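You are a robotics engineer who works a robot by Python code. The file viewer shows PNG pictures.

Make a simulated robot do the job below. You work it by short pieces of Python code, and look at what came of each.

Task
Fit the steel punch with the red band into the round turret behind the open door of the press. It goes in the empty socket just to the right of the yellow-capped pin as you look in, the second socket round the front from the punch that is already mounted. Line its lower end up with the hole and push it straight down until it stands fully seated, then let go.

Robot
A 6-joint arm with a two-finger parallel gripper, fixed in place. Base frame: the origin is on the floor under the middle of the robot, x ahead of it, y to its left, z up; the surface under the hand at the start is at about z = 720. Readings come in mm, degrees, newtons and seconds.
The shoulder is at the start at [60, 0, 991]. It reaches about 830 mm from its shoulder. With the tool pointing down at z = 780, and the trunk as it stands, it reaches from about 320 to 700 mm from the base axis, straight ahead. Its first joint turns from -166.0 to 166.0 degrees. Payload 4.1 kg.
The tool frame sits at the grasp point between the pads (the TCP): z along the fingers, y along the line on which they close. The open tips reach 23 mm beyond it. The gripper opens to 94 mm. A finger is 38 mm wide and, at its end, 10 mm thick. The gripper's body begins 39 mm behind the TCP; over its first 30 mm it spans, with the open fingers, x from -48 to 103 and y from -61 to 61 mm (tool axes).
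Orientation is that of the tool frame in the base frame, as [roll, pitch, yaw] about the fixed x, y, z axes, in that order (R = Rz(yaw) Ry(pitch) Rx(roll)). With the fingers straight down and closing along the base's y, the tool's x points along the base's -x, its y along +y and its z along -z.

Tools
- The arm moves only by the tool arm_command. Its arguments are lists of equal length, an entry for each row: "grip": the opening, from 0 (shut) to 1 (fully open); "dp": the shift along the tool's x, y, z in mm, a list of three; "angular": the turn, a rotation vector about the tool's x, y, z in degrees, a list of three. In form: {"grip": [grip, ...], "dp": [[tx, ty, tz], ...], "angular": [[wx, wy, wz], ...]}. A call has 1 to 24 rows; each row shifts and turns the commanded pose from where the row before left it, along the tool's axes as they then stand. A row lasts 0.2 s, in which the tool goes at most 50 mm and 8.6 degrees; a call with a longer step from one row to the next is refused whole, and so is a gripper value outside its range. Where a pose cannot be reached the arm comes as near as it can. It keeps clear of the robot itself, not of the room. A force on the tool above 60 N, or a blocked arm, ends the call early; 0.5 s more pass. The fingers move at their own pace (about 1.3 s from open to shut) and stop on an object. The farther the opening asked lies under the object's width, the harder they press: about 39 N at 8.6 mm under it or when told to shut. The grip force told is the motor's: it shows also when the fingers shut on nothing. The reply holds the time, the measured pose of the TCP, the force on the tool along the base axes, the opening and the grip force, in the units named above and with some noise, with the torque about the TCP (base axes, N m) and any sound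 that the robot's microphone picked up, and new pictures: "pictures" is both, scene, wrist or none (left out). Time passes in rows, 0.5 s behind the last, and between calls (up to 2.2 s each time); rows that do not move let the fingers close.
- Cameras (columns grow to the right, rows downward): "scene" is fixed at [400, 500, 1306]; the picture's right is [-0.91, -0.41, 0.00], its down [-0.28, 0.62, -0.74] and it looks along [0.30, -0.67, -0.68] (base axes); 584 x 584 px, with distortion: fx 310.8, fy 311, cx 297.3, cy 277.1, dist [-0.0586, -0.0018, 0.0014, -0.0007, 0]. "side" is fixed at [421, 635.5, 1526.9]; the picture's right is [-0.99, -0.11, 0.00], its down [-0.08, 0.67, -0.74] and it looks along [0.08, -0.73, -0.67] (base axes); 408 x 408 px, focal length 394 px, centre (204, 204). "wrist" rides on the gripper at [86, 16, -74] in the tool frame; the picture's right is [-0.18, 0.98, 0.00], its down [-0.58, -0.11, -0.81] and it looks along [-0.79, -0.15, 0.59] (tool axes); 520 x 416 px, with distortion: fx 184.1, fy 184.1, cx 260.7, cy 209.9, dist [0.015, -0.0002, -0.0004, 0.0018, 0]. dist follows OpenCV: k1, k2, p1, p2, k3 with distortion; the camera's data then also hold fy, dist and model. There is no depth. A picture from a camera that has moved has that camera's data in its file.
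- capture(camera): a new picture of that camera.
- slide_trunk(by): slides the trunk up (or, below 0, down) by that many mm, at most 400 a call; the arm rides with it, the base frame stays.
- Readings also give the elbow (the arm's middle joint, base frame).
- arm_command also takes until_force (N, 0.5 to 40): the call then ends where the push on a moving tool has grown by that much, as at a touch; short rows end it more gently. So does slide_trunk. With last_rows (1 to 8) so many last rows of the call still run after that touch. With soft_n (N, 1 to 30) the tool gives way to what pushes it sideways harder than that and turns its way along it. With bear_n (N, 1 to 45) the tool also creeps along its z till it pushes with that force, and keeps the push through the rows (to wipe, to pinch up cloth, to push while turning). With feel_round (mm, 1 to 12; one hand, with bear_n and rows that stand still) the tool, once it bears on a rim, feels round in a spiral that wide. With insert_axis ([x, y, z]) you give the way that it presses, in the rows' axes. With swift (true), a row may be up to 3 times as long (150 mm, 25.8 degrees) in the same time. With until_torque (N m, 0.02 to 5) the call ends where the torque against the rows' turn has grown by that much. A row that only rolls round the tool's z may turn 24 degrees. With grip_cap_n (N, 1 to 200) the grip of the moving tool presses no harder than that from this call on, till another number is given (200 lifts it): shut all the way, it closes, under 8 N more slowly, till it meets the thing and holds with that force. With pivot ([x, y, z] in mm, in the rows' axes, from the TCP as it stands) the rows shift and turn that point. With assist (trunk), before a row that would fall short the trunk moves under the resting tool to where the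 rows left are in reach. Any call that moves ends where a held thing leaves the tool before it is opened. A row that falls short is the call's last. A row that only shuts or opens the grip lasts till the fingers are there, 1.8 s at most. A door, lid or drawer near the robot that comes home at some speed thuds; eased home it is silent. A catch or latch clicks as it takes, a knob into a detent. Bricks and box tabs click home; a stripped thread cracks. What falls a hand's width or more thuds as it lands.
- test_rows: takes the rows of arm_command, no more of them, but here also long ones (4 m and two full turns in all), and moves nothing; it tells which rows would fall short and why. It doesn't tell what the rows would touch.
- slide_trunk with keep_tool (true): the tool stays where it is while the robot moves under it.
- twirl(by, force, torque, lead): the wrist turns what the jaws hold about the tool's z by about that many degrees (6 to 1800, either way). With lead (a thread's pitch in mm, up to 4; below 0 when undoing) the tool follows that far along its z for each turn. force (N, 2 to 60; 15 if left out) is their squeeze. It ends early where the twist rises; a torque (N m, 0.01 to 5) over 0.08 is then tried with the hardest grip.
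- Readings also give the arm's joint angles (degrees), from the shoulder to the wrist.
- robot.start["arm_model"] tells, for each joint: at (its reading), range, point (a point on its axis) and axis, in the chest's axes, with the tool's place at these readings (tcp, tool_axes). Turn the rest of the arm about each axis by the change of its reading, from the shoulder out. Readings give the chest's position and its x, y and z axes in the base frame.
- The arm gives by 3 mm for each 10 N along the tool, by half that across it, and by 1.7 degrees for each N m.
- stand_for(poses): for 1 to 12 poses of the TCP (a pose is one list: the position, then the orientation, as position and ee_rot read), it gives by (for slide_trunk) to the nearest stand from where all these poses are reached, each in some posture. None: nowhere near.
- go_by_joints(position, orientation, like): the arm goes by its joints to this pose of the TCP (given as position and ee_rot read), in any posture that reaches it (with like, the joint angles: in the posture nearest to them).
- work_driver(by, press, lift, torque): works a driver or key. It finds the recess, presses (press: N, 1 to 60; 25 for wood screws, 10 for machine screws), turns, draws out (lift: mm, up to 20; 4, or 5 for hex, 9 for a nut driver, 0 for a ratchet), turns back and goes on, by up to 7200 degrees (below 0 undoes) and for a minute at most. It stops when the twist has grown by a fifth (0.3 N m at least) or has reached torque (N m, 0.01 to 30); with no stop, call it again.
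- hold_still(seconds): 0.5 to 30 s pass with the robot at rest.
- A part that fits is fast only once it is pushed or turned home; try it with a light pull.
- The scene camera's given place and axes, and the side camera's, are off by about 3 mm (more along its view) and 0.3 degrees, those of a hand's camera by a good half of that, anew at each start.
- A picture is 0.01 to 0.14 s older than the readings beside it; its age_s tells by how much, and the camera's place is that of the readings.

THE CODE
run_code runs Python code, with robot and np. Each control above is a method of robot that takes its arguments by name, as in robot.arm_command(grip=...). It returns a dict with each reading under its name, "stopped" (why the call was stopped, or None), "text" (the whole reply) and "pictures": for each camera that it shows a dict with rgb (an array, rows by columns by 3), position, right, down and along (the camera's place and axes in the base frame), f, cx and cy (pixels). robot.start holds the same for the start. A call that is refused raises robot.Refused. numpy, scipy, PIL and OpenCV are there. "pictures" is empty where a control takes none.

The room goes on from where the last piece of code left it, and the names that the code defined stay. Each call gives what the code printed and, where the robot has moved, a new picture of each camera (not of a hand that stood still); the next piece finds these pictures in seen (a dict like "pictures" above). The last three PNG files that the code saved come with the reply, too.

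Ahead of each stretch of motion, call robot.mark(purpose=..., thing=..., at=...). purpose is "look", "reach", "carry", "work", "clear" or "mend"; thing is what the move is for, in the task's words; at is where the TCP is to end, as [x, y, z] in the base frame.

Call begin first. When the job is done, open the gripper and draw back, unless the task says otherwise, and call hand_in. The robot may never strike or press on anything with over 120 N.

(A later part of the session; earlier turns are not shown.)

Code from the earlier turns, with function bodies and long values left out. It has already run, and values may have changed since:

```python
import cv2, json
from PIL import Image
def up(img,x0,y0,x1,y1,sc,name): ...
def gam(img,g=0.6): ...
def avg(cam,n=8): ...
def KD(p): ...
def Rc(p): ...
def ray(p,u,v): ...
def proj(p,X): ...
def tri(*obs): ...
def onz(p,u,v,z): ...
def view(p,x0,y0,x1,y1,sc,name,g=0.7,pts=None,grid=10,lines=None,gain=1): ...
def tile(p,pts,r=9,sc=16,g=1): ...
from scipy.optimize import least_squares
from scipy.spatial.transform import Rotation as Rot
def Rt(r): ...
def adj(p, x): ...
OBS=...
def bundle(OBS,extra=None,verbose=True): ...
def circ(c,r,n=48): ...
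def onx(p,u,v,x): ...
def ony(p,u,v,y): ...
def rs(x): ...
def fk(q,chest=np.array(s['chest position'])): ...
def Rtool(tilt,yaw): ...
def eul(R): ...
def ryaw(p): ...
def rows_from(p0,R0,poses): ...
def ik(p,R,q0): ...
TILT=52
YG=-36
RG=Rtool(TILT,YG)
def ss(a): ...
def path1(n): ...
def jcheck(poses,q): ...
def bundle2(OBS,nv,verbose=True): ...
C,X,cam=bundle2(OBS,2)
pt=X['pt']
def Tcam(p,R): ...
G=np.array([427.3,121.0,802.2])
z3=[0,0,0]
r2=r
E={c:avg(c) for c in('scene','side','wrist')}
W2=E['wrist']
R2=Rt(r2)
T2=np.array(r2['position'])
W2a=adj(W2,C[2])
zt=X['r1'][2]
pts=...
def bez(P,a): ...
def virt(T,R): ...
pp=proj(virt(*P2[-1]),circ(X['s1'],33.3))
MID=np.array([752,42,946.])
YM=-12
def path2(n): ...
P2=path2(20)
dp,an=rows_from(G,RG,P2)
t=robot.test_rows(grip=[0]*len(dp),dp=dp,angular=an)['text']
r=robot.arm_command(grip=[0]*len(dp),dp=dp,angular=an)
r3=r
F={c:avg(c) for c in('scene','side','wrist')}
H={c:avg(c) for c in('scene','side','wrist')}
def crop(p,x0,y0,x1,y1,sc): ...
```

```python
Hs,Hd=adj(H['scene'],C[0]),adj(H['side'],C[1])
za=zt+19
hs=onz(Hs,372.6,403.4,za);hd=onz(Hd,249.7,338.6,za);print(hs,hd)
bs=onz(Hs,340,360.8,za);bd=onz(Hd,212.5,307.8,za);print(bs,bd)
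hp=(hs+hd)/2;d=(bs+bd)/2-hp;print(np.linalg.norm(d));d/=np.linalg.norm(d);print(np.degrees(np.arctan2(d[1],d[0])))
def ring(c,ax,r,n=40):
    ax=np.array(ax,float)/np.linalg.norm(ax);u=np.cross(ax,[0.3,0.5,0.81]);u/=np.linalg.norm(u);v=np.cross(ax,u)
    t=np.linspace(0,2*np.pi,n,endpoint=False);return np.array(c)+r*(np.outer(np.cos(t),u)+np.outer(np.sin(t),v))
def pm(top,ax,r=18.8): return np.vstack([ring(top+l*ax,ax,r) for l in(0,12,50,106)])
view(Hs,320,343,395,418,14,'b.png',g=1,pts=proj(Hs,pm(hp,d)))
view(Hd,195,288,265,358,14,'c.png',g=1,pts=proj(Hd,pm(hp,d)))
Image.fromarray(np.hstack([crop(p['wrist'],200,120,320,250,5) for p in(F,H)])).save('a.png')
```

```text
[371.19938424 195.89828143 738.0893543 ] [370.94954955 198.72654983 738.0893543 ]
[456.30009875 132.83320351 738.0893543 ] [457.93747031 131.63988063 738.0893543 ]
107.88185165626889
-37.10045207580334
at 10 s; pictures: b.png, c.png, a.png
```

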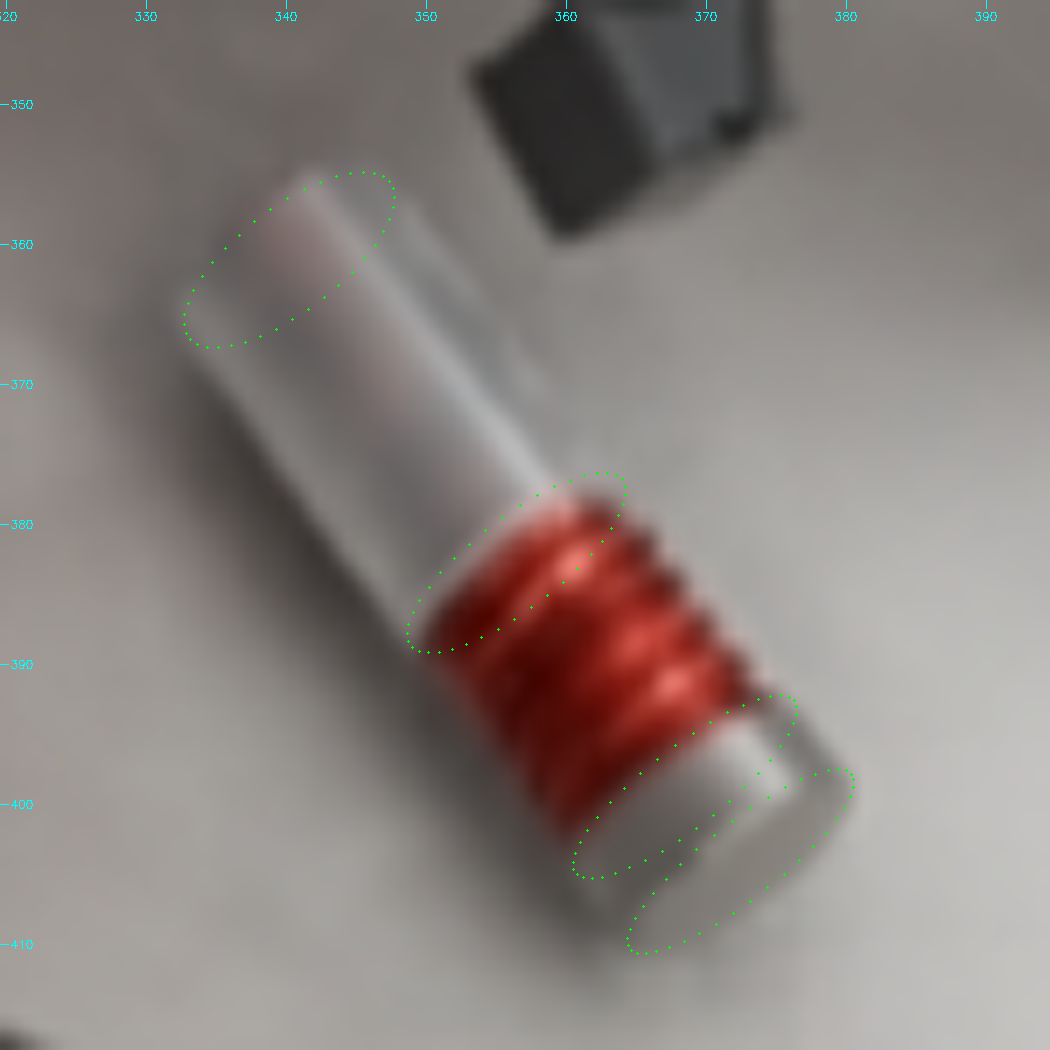

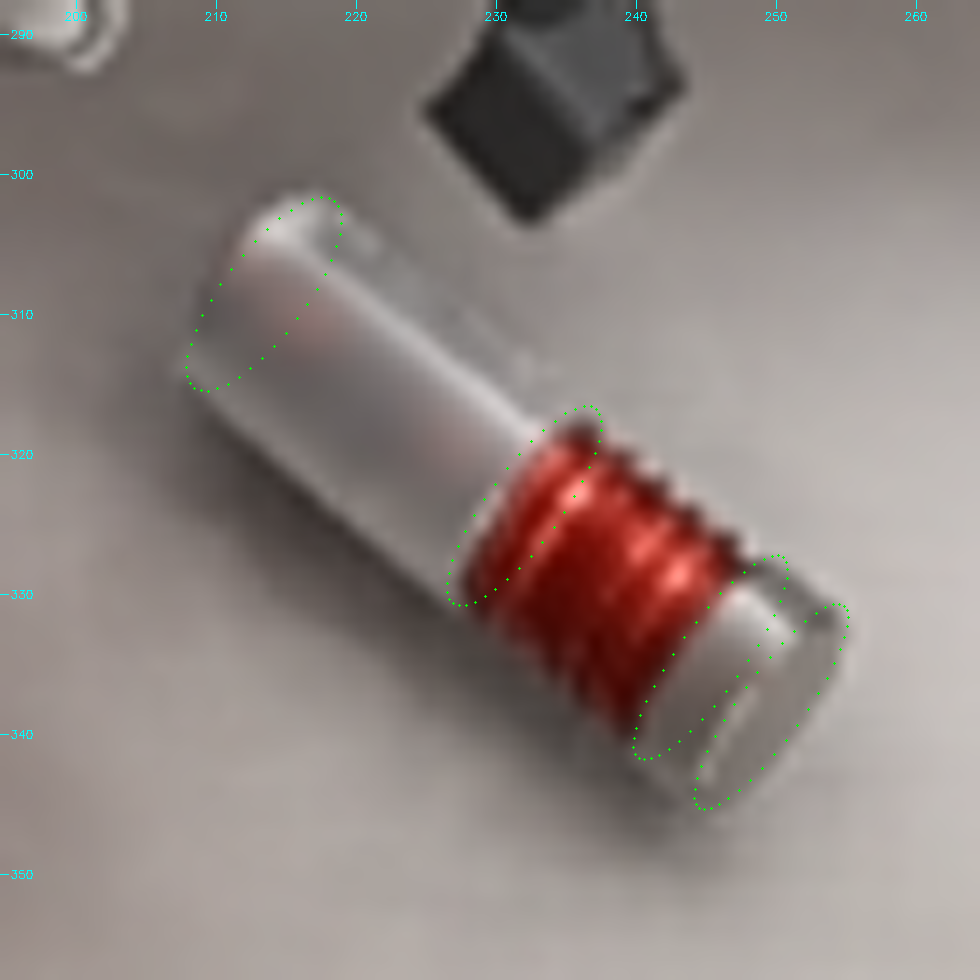

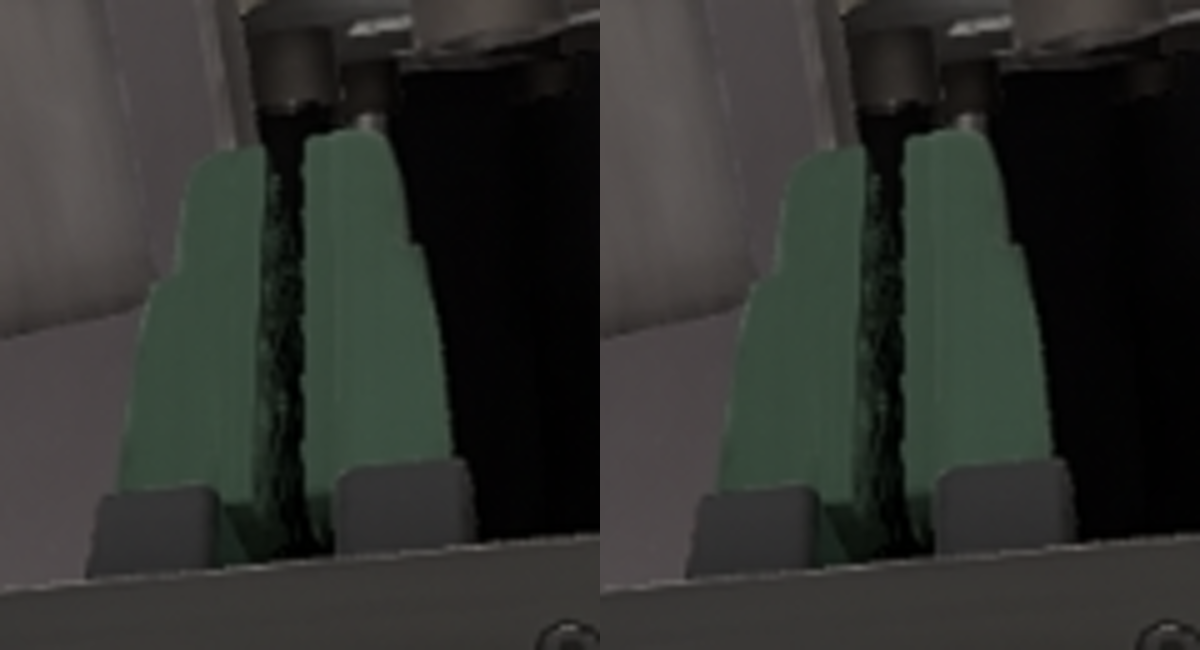

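```python
def Rz(a): return Rot.from_euler('z',a,degrees=True).as_matrix()
R3=Rt(r3);T3=(np.array(r3['position'])+Tcam(F['wrist'],R3))/2
YP=np.degrees(np.arctan2(d[1],d[0]))
RG2=Rtool(90-TILT,YP)@Rz(-180);G2=hp+37*d+[0,0,13.5];PRE2=G2+[0,0,60]-8*d
def trap(n,k):
    v=np.minimum(1,np.minimum(np.arange(1,n+1),np.arange(n,0,-1))/k);return np.cumsum(v)/v.sum()
P3=[(bez([T3,PRE2+[0,0,90],PRE2],a),Rtool(52+(38-52)*a,-33.1+(YP+33.1)*a)@Rz(-180*a)) for a in trap(24,3)]
print(np.c_[[p for p,_ in P3],jcheck(P3,r3['joint angles'])[1:]].round())
print(jcheck([(G2,RG2)],jcheck(P3,r3['joint angles'])[-1]).round())
dp,an=rows_from(T3,R3,P3);print(np.linalg.norm(dp,axis=1).round(),np.linalg.norm(an,axis=1).round(1))
print(robot.test_rows(grip=[.8]*len(dp),dp=dp,angular=an)['text'])
dp_,an_=rows_from(T3,R3,P3[2::3]+[(G2,RG2)]);print(robot.test_rows(grip=[.8]*len(dp_),dp=dp_,angular=an_)['text'])
print([robot.capture(camera='side')['pictures']['side']['age_s'] for i in range(4)],G2)
```

```text
[[503. 115. 916. -30.  22.   0. 122. -84.  45. 130.]
 [497. 119. 915. -31.  22.   0. 123. -83.  45. 124.]
 [487. 125. 913. -33.  21.   0. 124. -81.  46. 116.]
 [478. 130. 911. -34.  21.   0. 124. -80.  46. 108.]
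 [469. 135. 908. -35.  21.   0. 125. -79.  46. 101.]
 [461. 140. 906. -36.  20.   0. 126. -77.  47.  93.]
 [454. 145. 903. -38.  20.   0. 126. -76.  47.  85.]
 [446. 149. 899. -39.  20.   0. 127. -75.  47.  77.]
 [440. 153. 896. -40.  21.   0. 127. -74.  47.  70.]
 [433. 157. 892. -41.  21.   0. 128. -73.  47.  62.]
 [428. 160. 887. -41.  21.   0. 128. -73.  47.  54.]
 [422. 163. 883. -42.  21.   0. 128. -72.  47.  47.]
 [417. 166. 878. -43.  22.   0. 128. -71.  46.  39.]
 [413. 169. 873. -43.  22.   0. 128. -71.  46.  32.]
 [409. 171. 867. -44.  23.   0. 129. -70.  46.  24.]
 [406. 173. 861. -44.  24.   0. 129. -70.  45.  17.]
 [403. 175. 855. -45.  25.   0. 129. -70.  44.  10.]
 [400. 176. 849. -45.  25.   0. 129. -70.  44.   2.]
 [398. 178. 842. -45.  26.   0. 129. -70.  43.  -5.]
 [396. 179. 835. -45.  27.   0. 128. -70.  43. -12.]
 [395. 179. 827. -45.  28.   0. 128. -70.  42. -20.]
 [394. 180. 820. -45.  30.   0. 128. -71.  41. -27.]
 [394. 180. 814. -45.  30.   0. 128. -71.  40. -32.]
 [394. 180. 812. -45.  31.   0. 128. -71.  40. -34.]]
[[-45.  31.   0. 128. -71.  40. -34.]
 [-44.  42.   0. 125. -82.  38. -22.]]
[ 4.  8. 11. 11. 10. 10.  9.  9.  9.  8.  8.  8.  7.  7.  7.  7.  7.  7.  7.  7.  8.  8.  5.  3.] [2.7 5.4 8.1 8.1 8.1 8.1 8.1 8.1 8.1 8.1 8.1 8.1 8.1 8.1 8.1 8.1 8.1 8.1 8.1 8.1 8.1 8.1 5.4 2.7]
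every row is in reach
every row is in reach
[0.105, 0.105, 0.105, 0.105] [400.58489616 174.99348724 751.5893543 ]
at 10 s; pictures: scene, wrist, side
```

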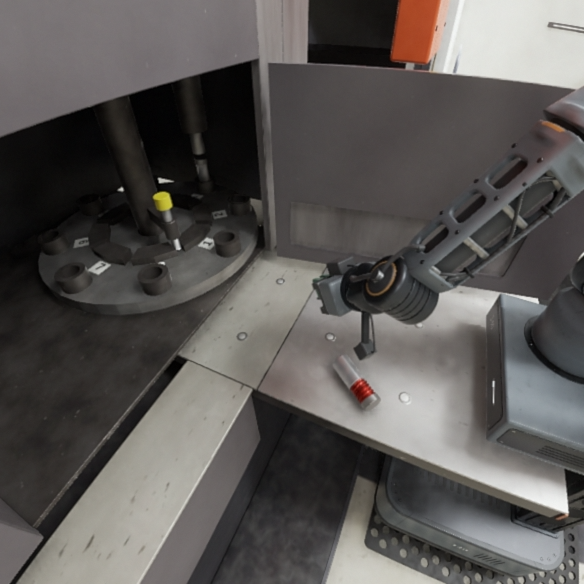

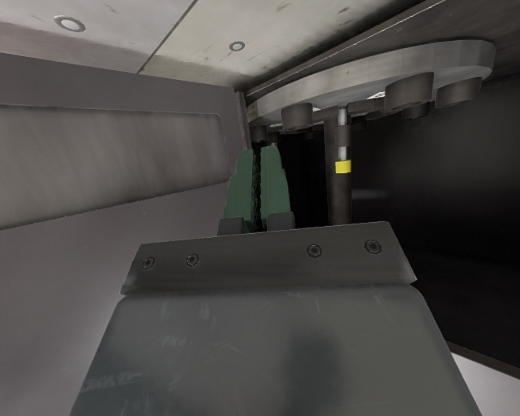

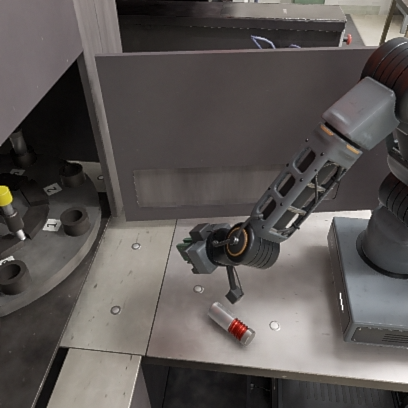

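```python
robot.mark(purpose='mend',thing='steel punch with the red band',at=G2.round(1).tolist())
r=robot.hold_still(seconds=0.5);print(r['text'])
def redc(p,box):
    x0,y0,x1,y1=box;a=p['rgb'][y0:y1,x0:x1].astype(float);w=np.clip(a[...,0]-1.5*a[...,1]-10,0,None)
    yy,xx=np.mgrid[y0:y1,x0:x1];return np.array([(w*xx).sum(),(w*yy).sum()])/w.sum()
n=avg('side',4);print(redc(H['side'],(150,280,320,400)),redc(n,(150,280,320,400)))
```

```text
time: 10.5
position: [507.2, 112.1, 916.9]
ee_rot: [-179.8, 52.2, 147.0]
wrist_force: [-0.8, -0.5, -0.3]
mean force: [-0.17, -0.06, -0.35]
moment: [-0.01, 0.0, 0.0]
gripper_width: 0.2
finger_force: 30.2
joint angles: [-29.6, 22.6, 0.0, 121.6, -84.5, 44.8, 132.3]
elbow: [191.5, 76.8, 1265.0]
trunk travel left (down, up): [-421.0, 169.0]
chest position: [1.0, 0.1, 1001.7]
chest axes: [[1.0, 0.0, 0.0], [0.0, 1.0, -0.0009], [0.0, 0.0009, 1.0]]
[237.51719477 327.95793742] [237.51266629 327.95355692]
at 11 s; pictures: scene, wrist, side
```

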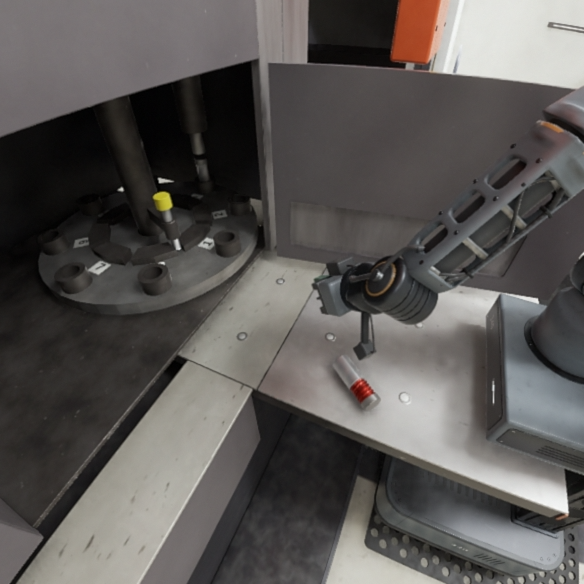

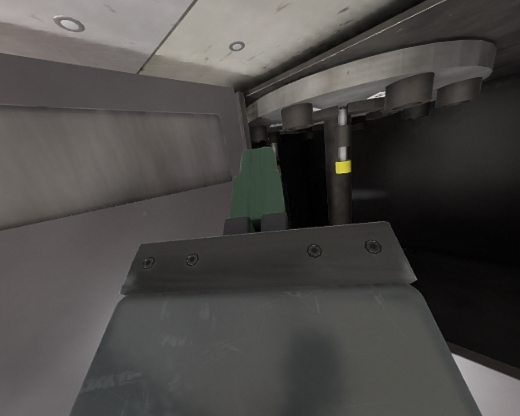

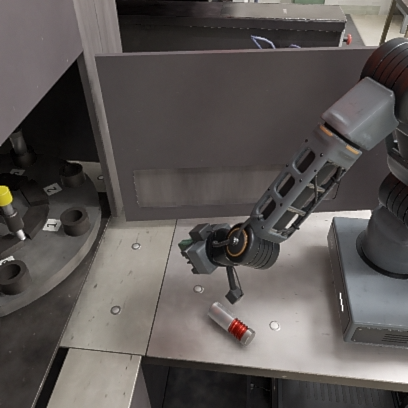

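```python
robot.mark(purpose='mend',thing='steel punch with the red band',at=G2.round(1).tolist())
r=robot.arm_command(grip=[.75]*len(dp),dp=dp,angular=an)
print(r['text']);r4=r;print(PRE2,eul(RG2))
def grab(n=6):
    o={c:avg(c,n) for c in('scene','side','wrist')}
    for c in o:o[c]['cam']=c
    return o
J=grab();R4=Rt(r4);print(Tcam(J['wrist'],R4))
Jw=adj(J['wrist'],C[2])
view(Jw,150,80,370,260,5,'a.png',g=0.8,pts=proj(Jw,np.vstack([pm(hp,d)]+[X[k][None] for k in('r1','r6','c1')])))
```

```text
time: 15.7
position: [396.1, 179.8, 811.3]
ee_rot: [179.5, -38.0, -36.7]
wrist_force: [-0.6, 0.3, 0.5]
moment: [-0.02, 0.0, 0.02]
gripper_width: 70.7
finger_force: 0.1
joint angles: [-44.7, 31.1, 0.0, 127.3, -70.8, 40.2, -34.9]
elbow: [196.4, 135.2, 1237.7]
joints allow a turn about the tool's z of: [210.0, -130.0]
trunk travel left (down, up): [-421.0, 169.0]
chest position: [1.1, 0.3, 1001.7]
chest axes: [[1.0, 0.0, -0.0001], [0.0, 1.0, -0.0011], [0.0001, 0.0011, 1.0]]
[394.2042628  179.81920149 811.5893543 ] [180.0, -38.0, -37.1]
[395.83582709 180.13306824 812.43251207]
at 16 s; pictures: scene, wrist, side, a.png
```

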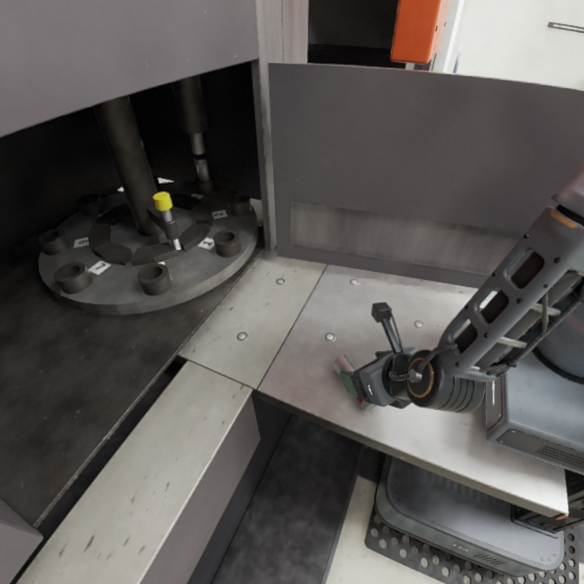

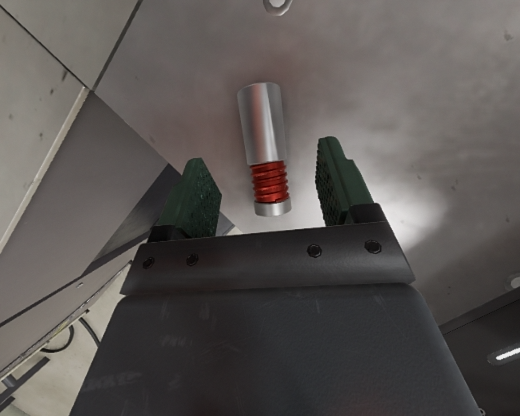

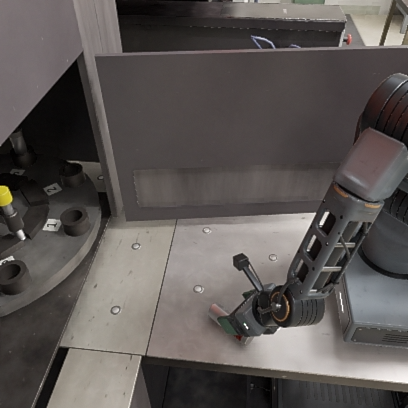

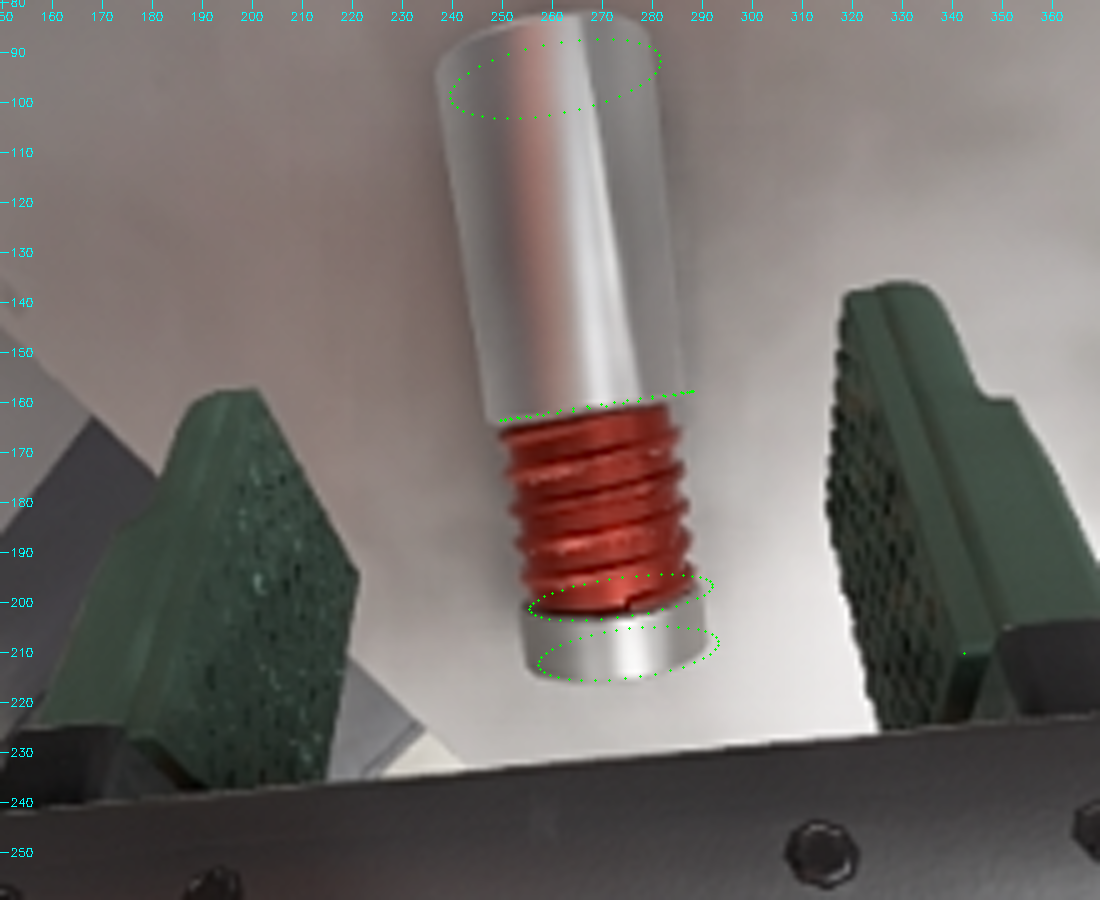

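```python
W3=F['wrist'];W3['id']=3;W4=J['wrist'];W4['id']=4
W3a=adj(W3,C[2])
p3=proj(W3a,[X['r2'],X['r3'],X['s1'],X['s8']]);p4=proj(Jw,[X['r1'],X['c1']]);p2=proj(W2a,[X['r2'],X['r4']])
Image.fromarray(np.vstack([tile(W3,p3[:3],r=22,sc=10,g=.7),np.hstack([tile(W3,p3[3:],r=22,sc=10,g=.6),tile(W4,p4,r=22,sc=10,g=.8)]),np.hstack([tile(W2,p2,r=22,sc=10,g=.7),tile(W4,[(233,225)],r=22,sc=10)])])).save('a.png')
view(Jw,220,70,310,230,8,'b.png',g=0.8)
```

```text
at 16 s; pictures: a.png, b.png
```

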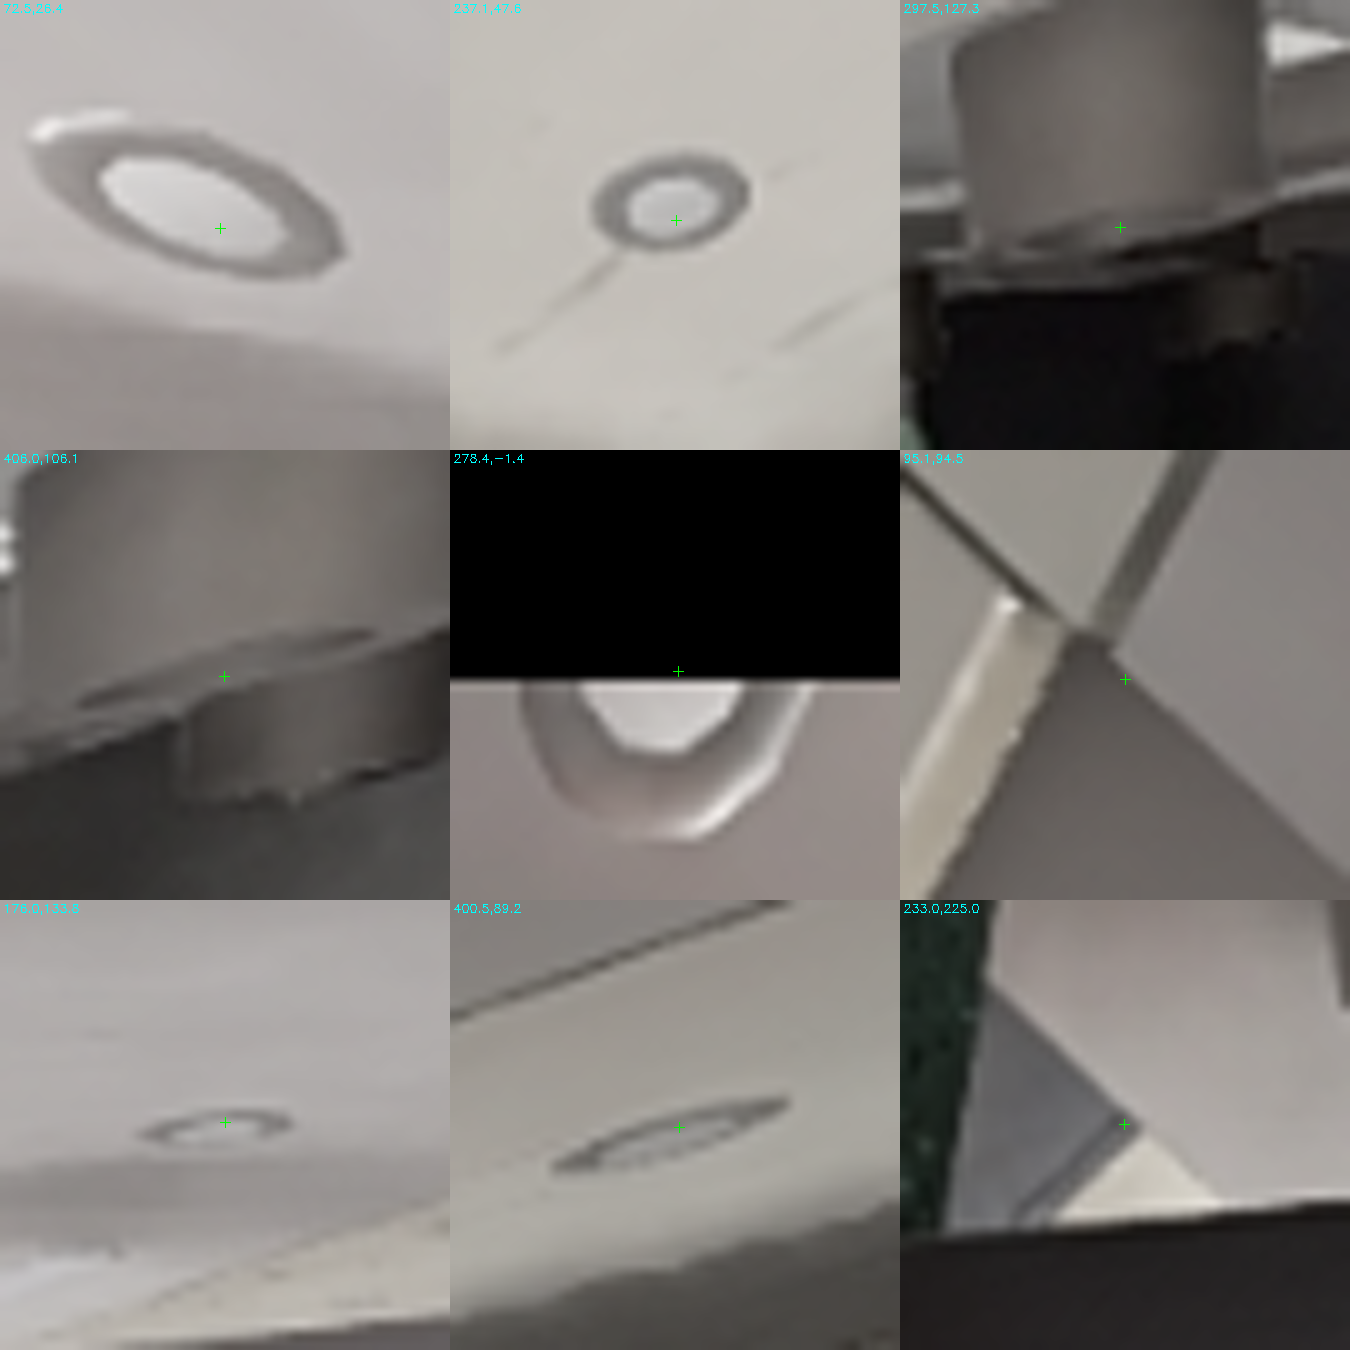

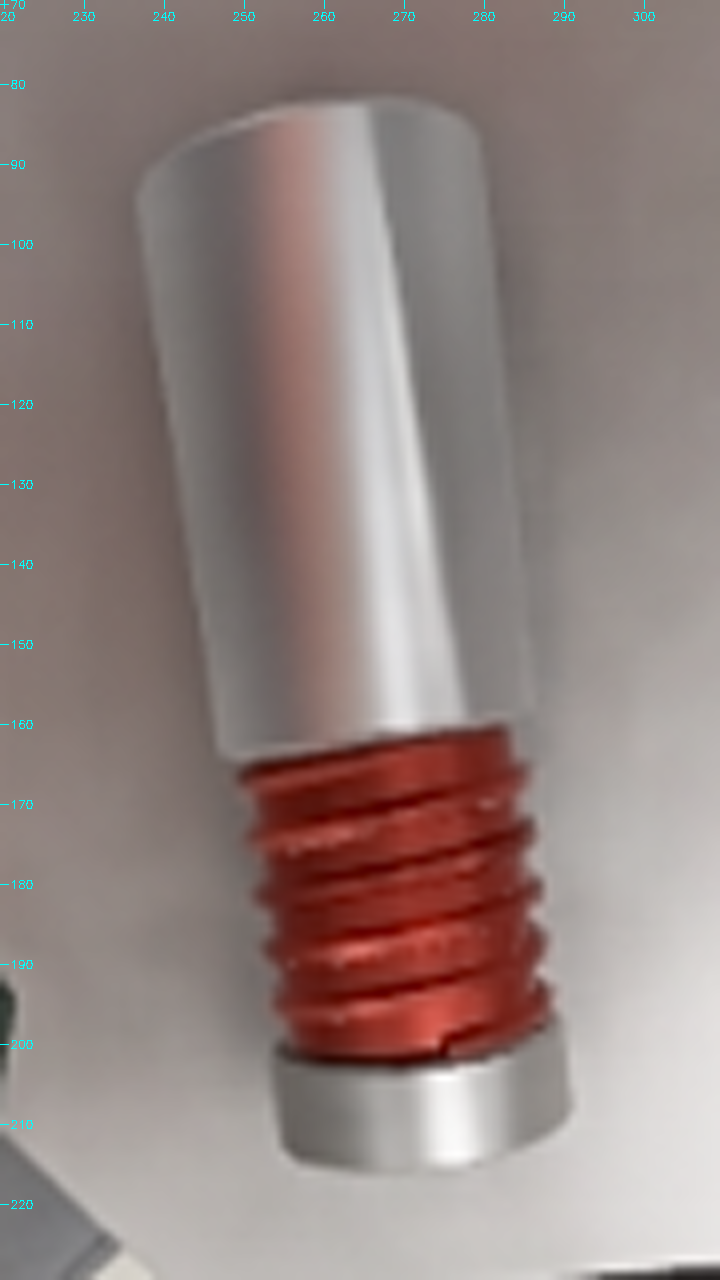

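```python
OBS['r2']+=[(W3,69.7,23.3,.5),(W2,175.2,134.1)];OBS['r3']+=[(W3,236.7,45.9)];OBS['s1']+=[(W3,297.3,127.0,.5)];OBS['s8']+=[(W3,406.0,105.2,.5)]
OBS['r1']+=[(W4,276.7,-2.5,1.)];OBS['c1']+=[(W4,92.7,90.7,.7)];OBS['r4']+=[(W2,399.7,90.1)]
C,X,cam=bundle2(OBS,5)
Jw=adj(W4,C[2]);Hs,Hd=adj(H['scene'],C[0]),adj(H['side'],C[1])
sil=[(236.6,95),(240.8,125),(246.5,162),(279.7,89),(282.8,125),(286.2,157),(253.5,202),(254.4,212),(290,199),(291.1,207)]
endb=[(244,86.3),(258,82.3),(268,81.5),(276,83.5)];endt=[(260,215.5),(270,216),(280,214.8),(288,211.5)];mid=[(255,163.7),(268,161.6),(280,160)]
def cylres(p,top,ax,rad,sil,rings):
    r=[]
    for u,v in sil:
        o,dd=ray(p,u,v);n=np.cross(dd,ax);r.append(abs((top-o)@n)/np.linalg.norm(n)-rad)
    for l,ps in rings:
        for u,v in ps:
            o,dd=ray(p,u,v);w=o-top;a=dd-(dd@ax)*ax;b=w-(w@ax)*ax
            A_,B_,C_=a@a,a@b,b@b-rad*rad;t=(-B_-np.sqrt(max(B_*B_-A_*C_,0)))/A_
            r.append((w+t*dd)@ax-l)
    return np.array(r)
for rad in(18.5,19,19.5):
    f=lambda x:cylres(Jw,x[:3],np.array([np.cos(x[3]),np.sin(x[3]),0]),rad,sil,[(0,endt),(x[4],endb),(x[5],mid)])
    so=least_squares(f,np.r_[hp,np.radians(YP),110,50]);print(rad,so.x.round(1),np.degrees(so.x[3]).round(2),np.abs(so.fun).max().round(2))
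```

```text
cost 31.95581017013935 ztab 719.291571556129 [ 18.5  22.8   0.6  42.   23.1  20.9 -45.2]
[[ 0.16 -0.55  0.09  2.65  0.08  8.28]
 [ 0.15 -0.06 -0.16 -0.07  1.23  1.52]
 [ 0.11 -0.08  0.05 -1.59 -0.02  1.47]]
[[ 0.07 -0.12 -0.04  0.53 -0.02 -0.61]
 [-0.09  0.18  0.03 -0.03 -0.59 -0.02]
 [-0.07 -0.08 -0.01  0.29 -0.39 -0.04]
 [ 0.11 -0.05  0.01  0.08  0.24  0.7 ]
 [ 0.04 -0.14  0.09  0.46  0.52 -0.1 ]]
r1 [500.6  69.6 719.4] [0.7 0.8 1.1] [(-0.1, 0.3), (0.2, 0.2), (0.0, 0.1), (0.6, -0.9)]
r2 [ 500.8 -130.6  719.3] [0.9 1.4 1.1] [(0.1, -0.0), (0.1, -0.0), (0.0, -0.1), (-0.0, -0.1), (0.1, 0.1), (0.1, -0.0)]
r3 [685.4 -50.6 719.3] [1.3 1.2 1.1] [(-0.1, -0.1), (-0.0, -0.1), (0.1, -0.1), (-0.0, 0.0)]
r4 [685.4 149.4 719.3] [1.2 0.8 1. ] [(-0.1, -0.1), (0.0, -0.0), (-0.1, -0.1), (0.1, 0.1), (-0.0, -0.0)]
r5 [316.4 -51.6 719.2] [0.9 1.5 1.1] [(-0.0, -0.0), (-0.0, 0.0), (-0.0, 0.1)]
r6 [316.6 148.4 719.3] [0.9 1.1 1.1] [(-0.0, -0.0), (0.0, 0.0)]
c1 [590.7 250.1 719.7] [1.  0.8 1.3] [(-0.1, -0.2), (-0.3, -0.2), (-0.1, -0.2), (-0.0, 1.0)]
s1 [825.3 -30.9 837.6] [1.8 1.5 1.3] [(0.3, 0.1), (-0.1, 0.0), (0.1, 0.3), (0.0, -0.2)]
s8 [900.1 153.7 838.7] [1.9 1.2 1.2] [(-0.1, 0.2), (0.1, 0.2), (0.1, 0.4), (-0.5, -0.2), (-0.1, 0.1)]
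pt [427.6 120.5 829.6] [0.6 0.7 0.8] [(0.2, -0.1), (-0.1, -0.2), (0.2, -0.1), (0.1, -0.1)]
ring [ 469.2  163.5 1258.5] [0.9 2.8 1.3] [(-0.0, 0.0), (0.0, -0.0)]
pin [937.5  29.9 805.7] [5.2 4.2 5.1] [(0.0, 0.0), (-0.1, -0.1), (0.1, -0.1)]
18.5 [373.3 198.  742.9  -0.7 106.8  48.1] -37.31 0.49
19 [372.5 199.1 738.1  -0.7 109.7  49.4] -37.31 0.5
19.5 [371.6 200.3 733.2  -0.7 112.6  50.7] -37.31 0.52
at 16 s; pictures: none, as the robot has not moved
```

```python
hp=np.array([372.5,199.1,738.2]);YP=-37.3;d=np.array([np.cos(np.radians(YP)),np.sin(np.radians(YP)),0])
RG2=Rtool(90-TILT,YP)@Rz(-180);G2=hp+37*d+[0,0,13.2]
T4=(np.array(r4['position'])+Tcam(W4,R4))/2
def slerp(Ra,Rb,a): return Ra@Rot.from_rotvec(a*Rot.from_matrix(Ra.T@Rb).as_rotvec()).as_matrix()
poses=[(bez([T4,G2+[0,0,30],G2],a),slerp(R4,RG2,a)) for a in ss(np.linspace(0,1,8)[1:])]
dp,an=rows_from(T4,R4,poses)
robot.mark(purpose='mend',thing='steel punch with the red band',at=G2.round(1).tolist())
r=robot.arm_command(grip=[.75]*3+[.62]*4+[.62,0,0,0,0],dp=dp+[z3]*5,angular=an+[z3]*5)
print(r['text'],G2);r5=r
K5=grab();R5=Rt(r5);print(Tcam(K5['wrist'],R5))
Kw=adj(K5['wrist'],C[2]);view(Kw,150,40,370,260,5,'a.png',g=0.8,pts=proj(Kw,np.vstack([ring(hp+l*d,d,19) for l in(12,49.5,110)])))
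```

```text
time: 19.0
position: [400.4, 174.9, 750.6]
ee_rot: [-179.6, -38.1, -37.4]
wrist_force: [-0.5, 0.3, 2.0]
mean force: [-0.21, 0.06, 1.3]
moment: [0.04, 0.09, 0.06]
gripper_width: 37.6
finger_force: 38.5
joint angles: [-43.4, 42.0, 0.0, 124.6, -82.4, 37.7, -21.4]
elbow: [230.9, 161.5, 1201.5]
joints allow a turn about the tool's z of: [190.0, -150.0]
trunk travel left (down, up): [-421.0, 169.0]
chest position: [0.8, 0.2, 1001.8]
chest axes: [[1.0, 0.0, 0.0002], [0.0, 1.0, -0.001], [-0.0002, 0.001, 1.0]] [401.93251879 176.67842919 751.4       ]
[401.28627828 175.13510629 753.39104299]
at 19 s; pictures: scene, wrist, side, a.png
```

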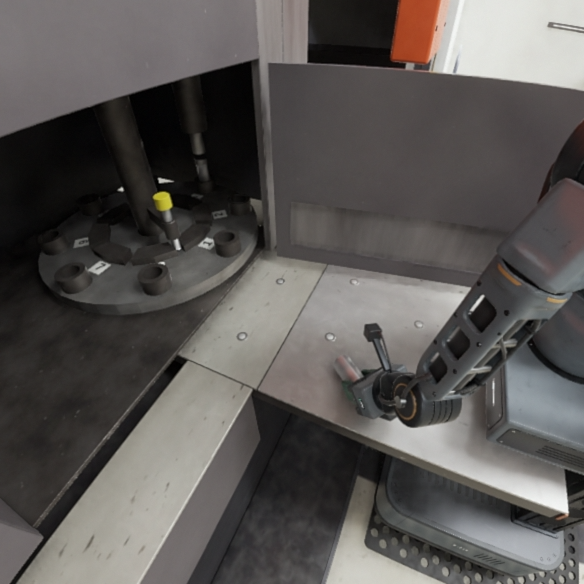

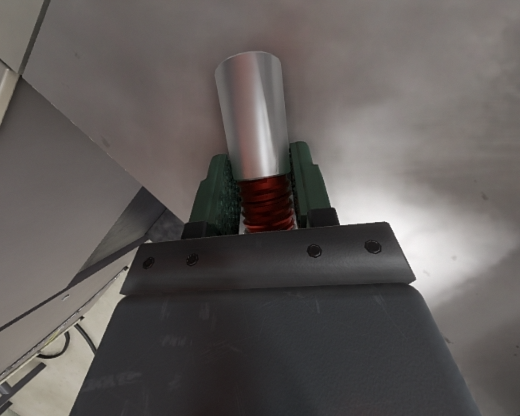

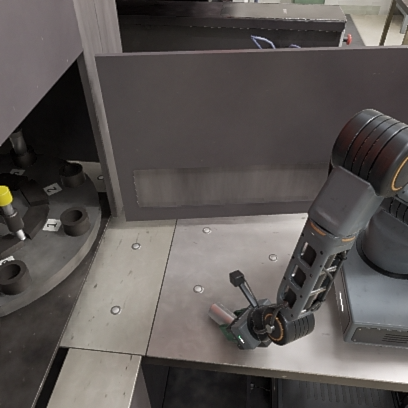

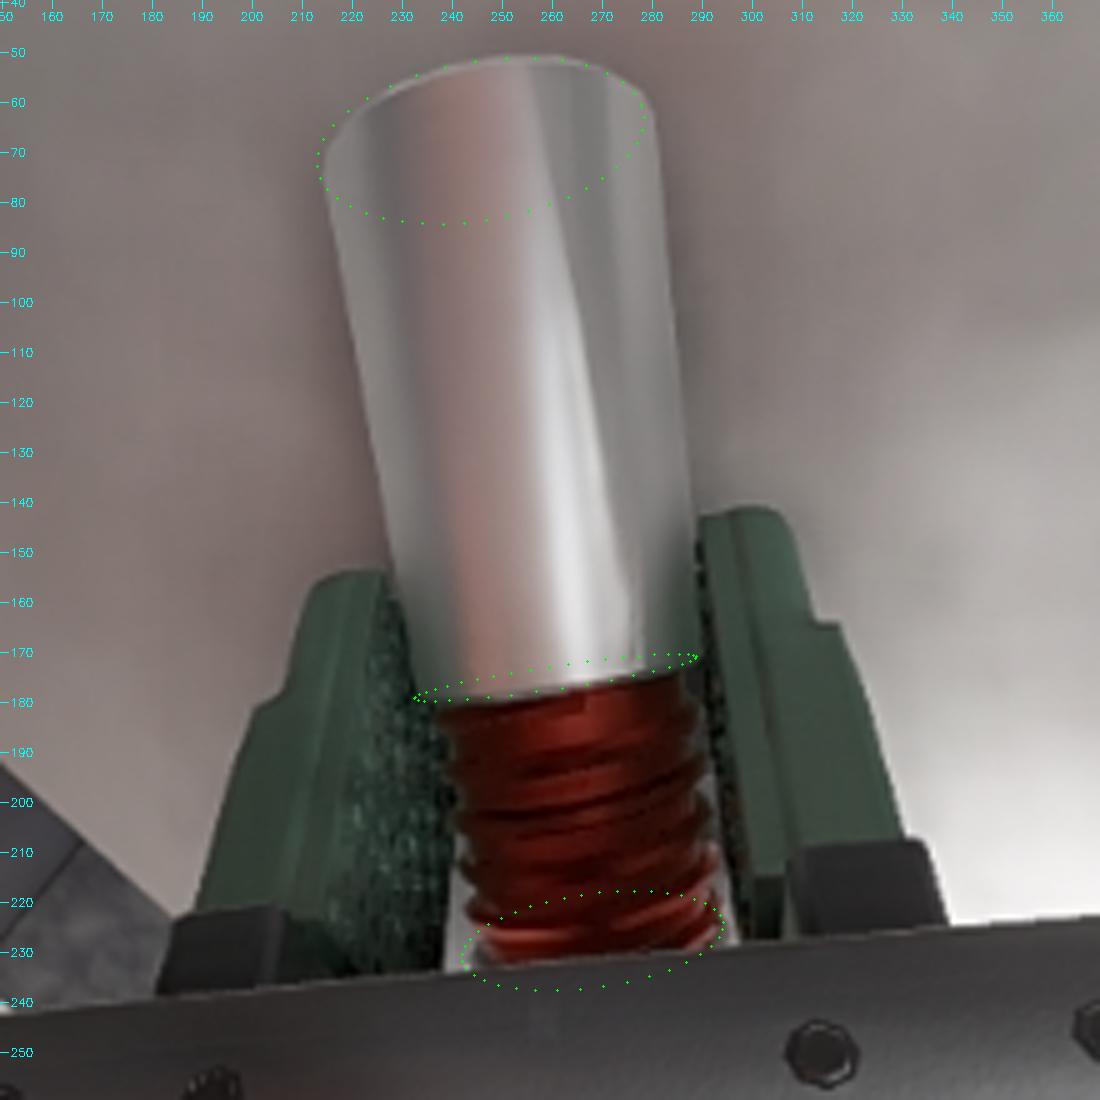

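```python
T5=np.array([401.0,175.3,751.8])
robot.mark(purpose='mend',thing='steel punch with the red band',at=(T5+[0,0,25]).tolist())
poses=[(T5+[0,0,25*a],RG2) for a in ss(np.linspace(0,1,6)[1:])]
dp,an=rows_from(T5,RG2,poses)
r=robot.arm_command(grip=[0]*9,dp=dp+[z3]*4,angular=an+[z3]*4)
print(r['text']);r6=r
K6=grab()
view(K6['wrist'],150,40,370,260,5,'a.png',g=0.8,pts=proj(Kw,np.vstack([ring(hp+l*d,d,19) for l in(12,49.5,110)])))
```

```text
time: 20.9
position: [401.6, 174.7, 777.1]
ee_rot: [-179.5, -38.1, -37.5]
wrist_force: [-0.3, -1.0, -8.0]
mean force: [0.05, 0.05, -7.72]
moment: [0.11, 0.08, -0.01]
gripper_width: 37.6
finger_force: 39.1
joint angles: [-43.4, 37.2, 0.0, 126.4, -78.9, 38.2, -25.9]
elbow: [215.9, 150.7, 1217.1]
joints allow a turn about the tool's z of: [200.0, -140.0]
trunk travel left (down, up): [-421.0, 169.0]
chest position: [1.4, 0.4, 1001.7]
chest axes: [[1.0, 0.0, -0.0004], [0.0, 1.0, -0.0012], [0.0004, 0.0012, 1.0]]
at 21 s; pictures: scene, wrist, side, a.png
```

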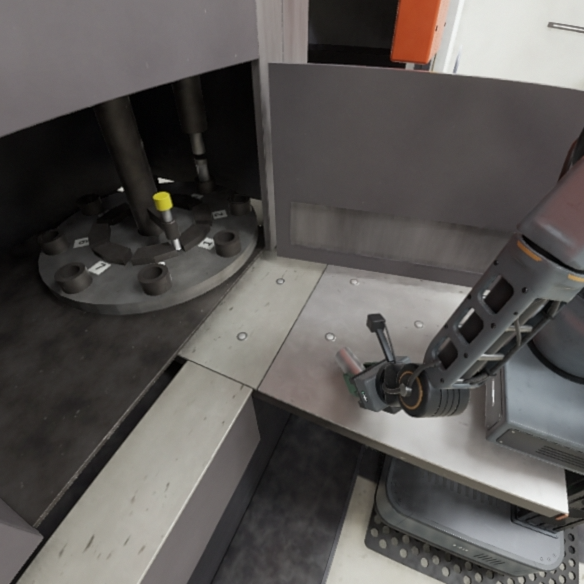

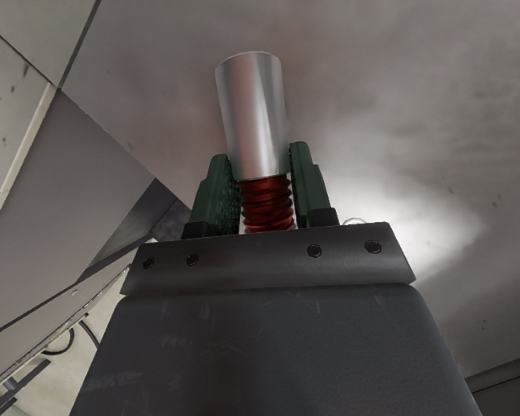

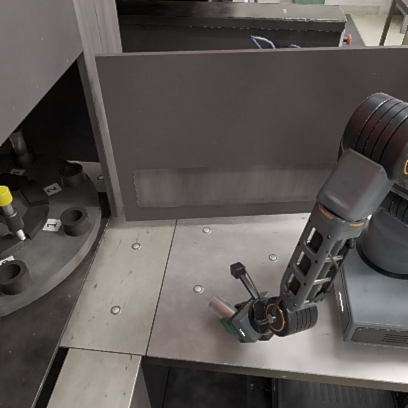

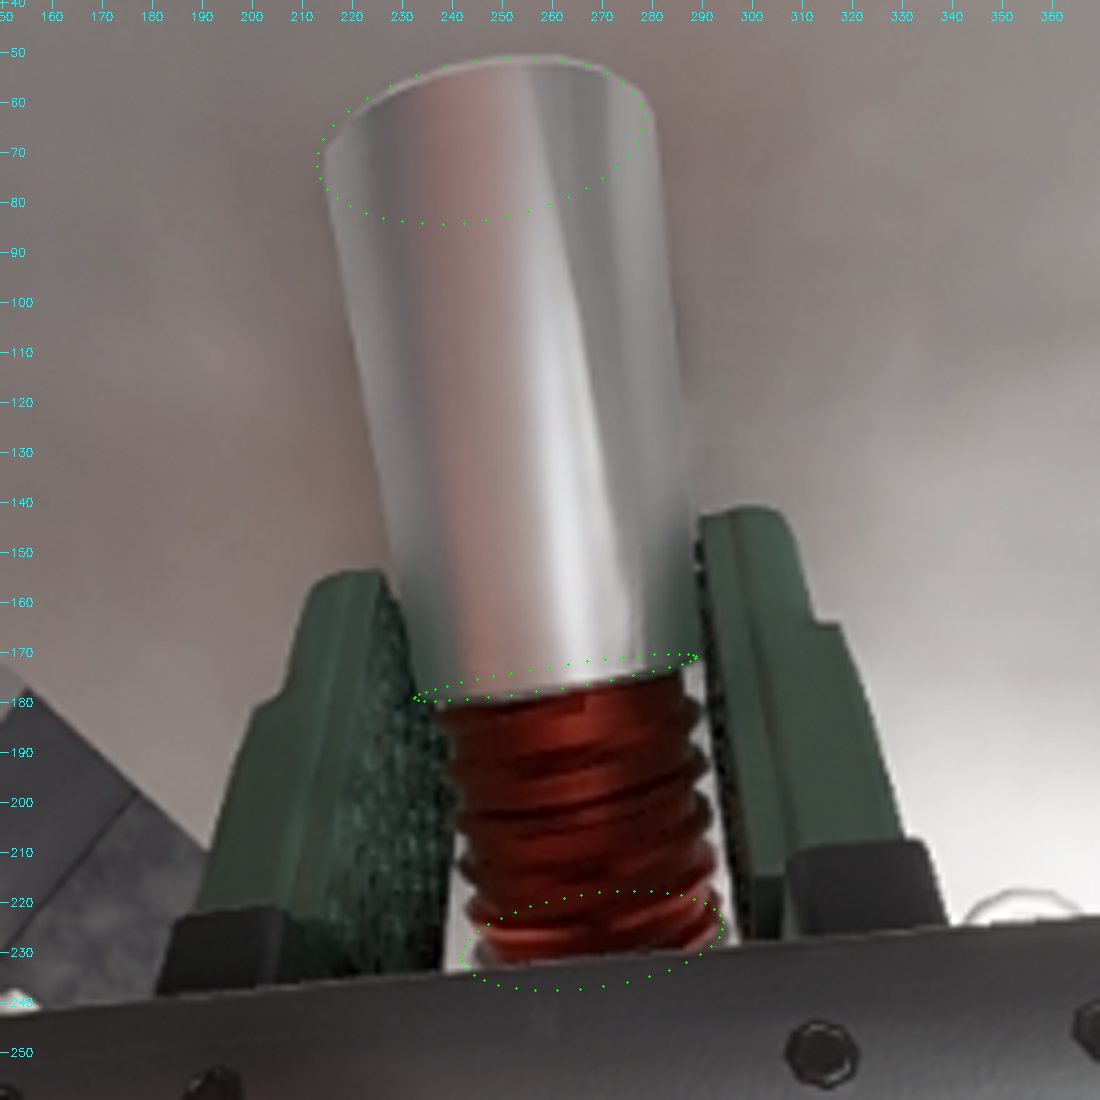

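```python
T6=np.array([401.3,175.0,777.0]);R6=Rt(r6)
MID=np.array([745,42,932.]);YM=-14
P4=[(bez([T6,T6+[30,-40,100],[620,90,935],MID],a),Rtool(38+14*a,YP+(YM-YP)*a**2.2)@Rz(-180*(1-a))) for a in trap(24,3)]
axt=np.array([.788,0,.616]);bot=13.5*np.array([-.616,0,.788])+73*axt
low=[min((p+R@bot)[2]-19,(p+R@[103,16,-72])[2]-15) for p,R in P4]
jq=jcheck(P4,r6['joint angles'])
print(np.c_[[p for p,_ in P4],jq[1:],low].round()[::2])
dp,an=rows_from(T6,slerp(R6,RG2,0.3),P4);print(np.linalg.norm(dp,axis=1).max(),np.linalg.norm(an,axis=1).max())
t=robot.test_rows(grip=[0]*len(dp),dp=dp,angular=an)['text'];print(t)
assert 'every row' in t and min(low)>740 and np.linalg.norm(an,axis=1).max()<8.6
robot.mark(purpose='carry',thing='steel punch with the red band',at=[812.5,-27.5,920])
r=robot.arm_command(grip=[0]*len(dp),dp=dp,angular=an)
print(r['text']);r7=r
K7=grab(8);R7=Rt(r7);print(Tcam(K7['wrist'],R7))
```

```text
[[403. 173. 782. -43.  37.   0. 126. -77.  39. -25. 749.]
 [413. 164. 803. -41.  33.   0. 127. -77.  40. -16. 771.]
 [432. 153. 827. -38.  30.   0. 126. -76.  40.  -5. 793.]
 [457. 141. 849. -35.  28.   0. 124. -76.  41.   6. 810.]
 [486. 129. 869. -31.  27.   0. 121. -76.  40.  17. 823.]
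 [520. 118. 886. -27.  27.   0. 117. -77.  39.  27. 832.]
 [556. 105. 900. -24.  28.   0. 112. -77.  37.  37. 837.]
 [594.  93. 912. -20.  31.   0. 106. -78.  34.  48. 840.]
 [633.  81. 921. -17.  34.   0.  99. -77.  31.  58. 841.]
 [672.  68. 928. -14.  37.   0.  92. -76.  27.  67. 841.]
 [709.  55. 931. -11.  42.   0.  84. -73.  23.  75. 841.]
 [739.  44. 932.  -8.  46.   0.  78. -68.  19.  79. 840.]]
21.00791081949845 8.13420125150589
every row is in reach
time: 26.9
position: [742.3, 41.0, 932.8]
ee_rot: [180.0, 51.8, 166.0]
wrist_force: [-0.9, 0.0, -7.1]
moment: [0.03, 0.12, -0.01]
gripper_width: 37.6
finger_force: 39.0
joint angles: [-7.8, 45.7, 0.0, 77.1, -67.0, 18.4, 79.8]
elbow: [306.6, 33.9, 1184.1]
joints allow a turn about the tool's z of: [90.0, -250.0]
trunk travel left (down, up): [-421.0, 169.0]
chest position: [1.3, 0.8, 1003.4]
chest axes: [[1.0, 0.0, -0.0009], [0.0, 1.0, -0.0007], [0.0009, 0.0007, 1.0]]
[742.25861094  42.04052349 932.82147156]
at 27 s; pictures: scene, wrist, side
```

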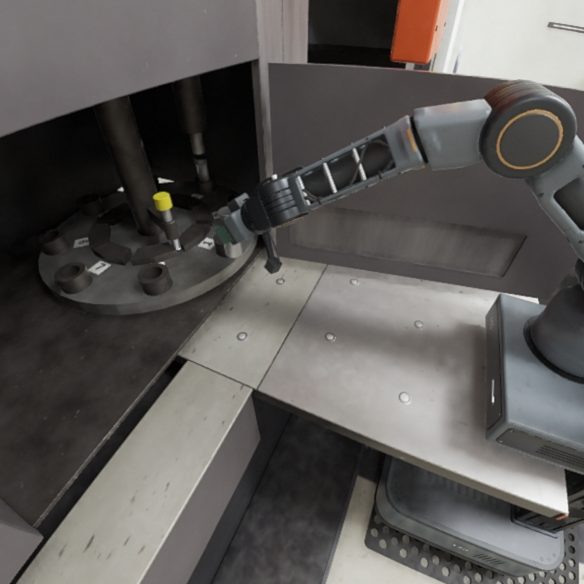

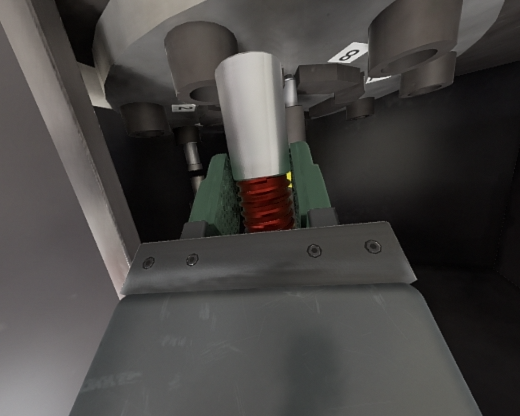

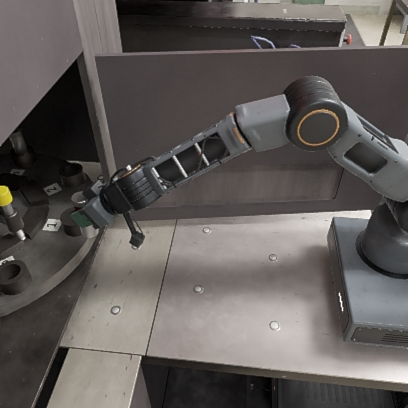

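```python
W7=K7['wrist'];W7a=adj(W7,C[2]);T7=Tcam(W7,R7)
s1=X['s1'];s8=X['s8']
def sockpts(c): return np.vstack([circ(c,21),circ(c,33.3),circ(c-[0,0,40],33.3)])
b7=T7+R7@bot;a7=R7@axt
pts=np.vstack([sockpts(s1),sockpts(s8),ring(b7,a7,19),ring(b7-60.5*a7,a7,19)])
view(W7a,150,10,300,130,8,'a.png',g=0.6,pts=proj(W7a,pts))
view(W7a,355,0,480,95,8,'b.png',g=0.6,pts=proj(W7a,pts))
view(W7a,195,40,315,200,7,'c.png',g=0.7,pts=proj(W7a,pts))
```

```text
at 27 s; pictures: a.png, b.png, c.png
```

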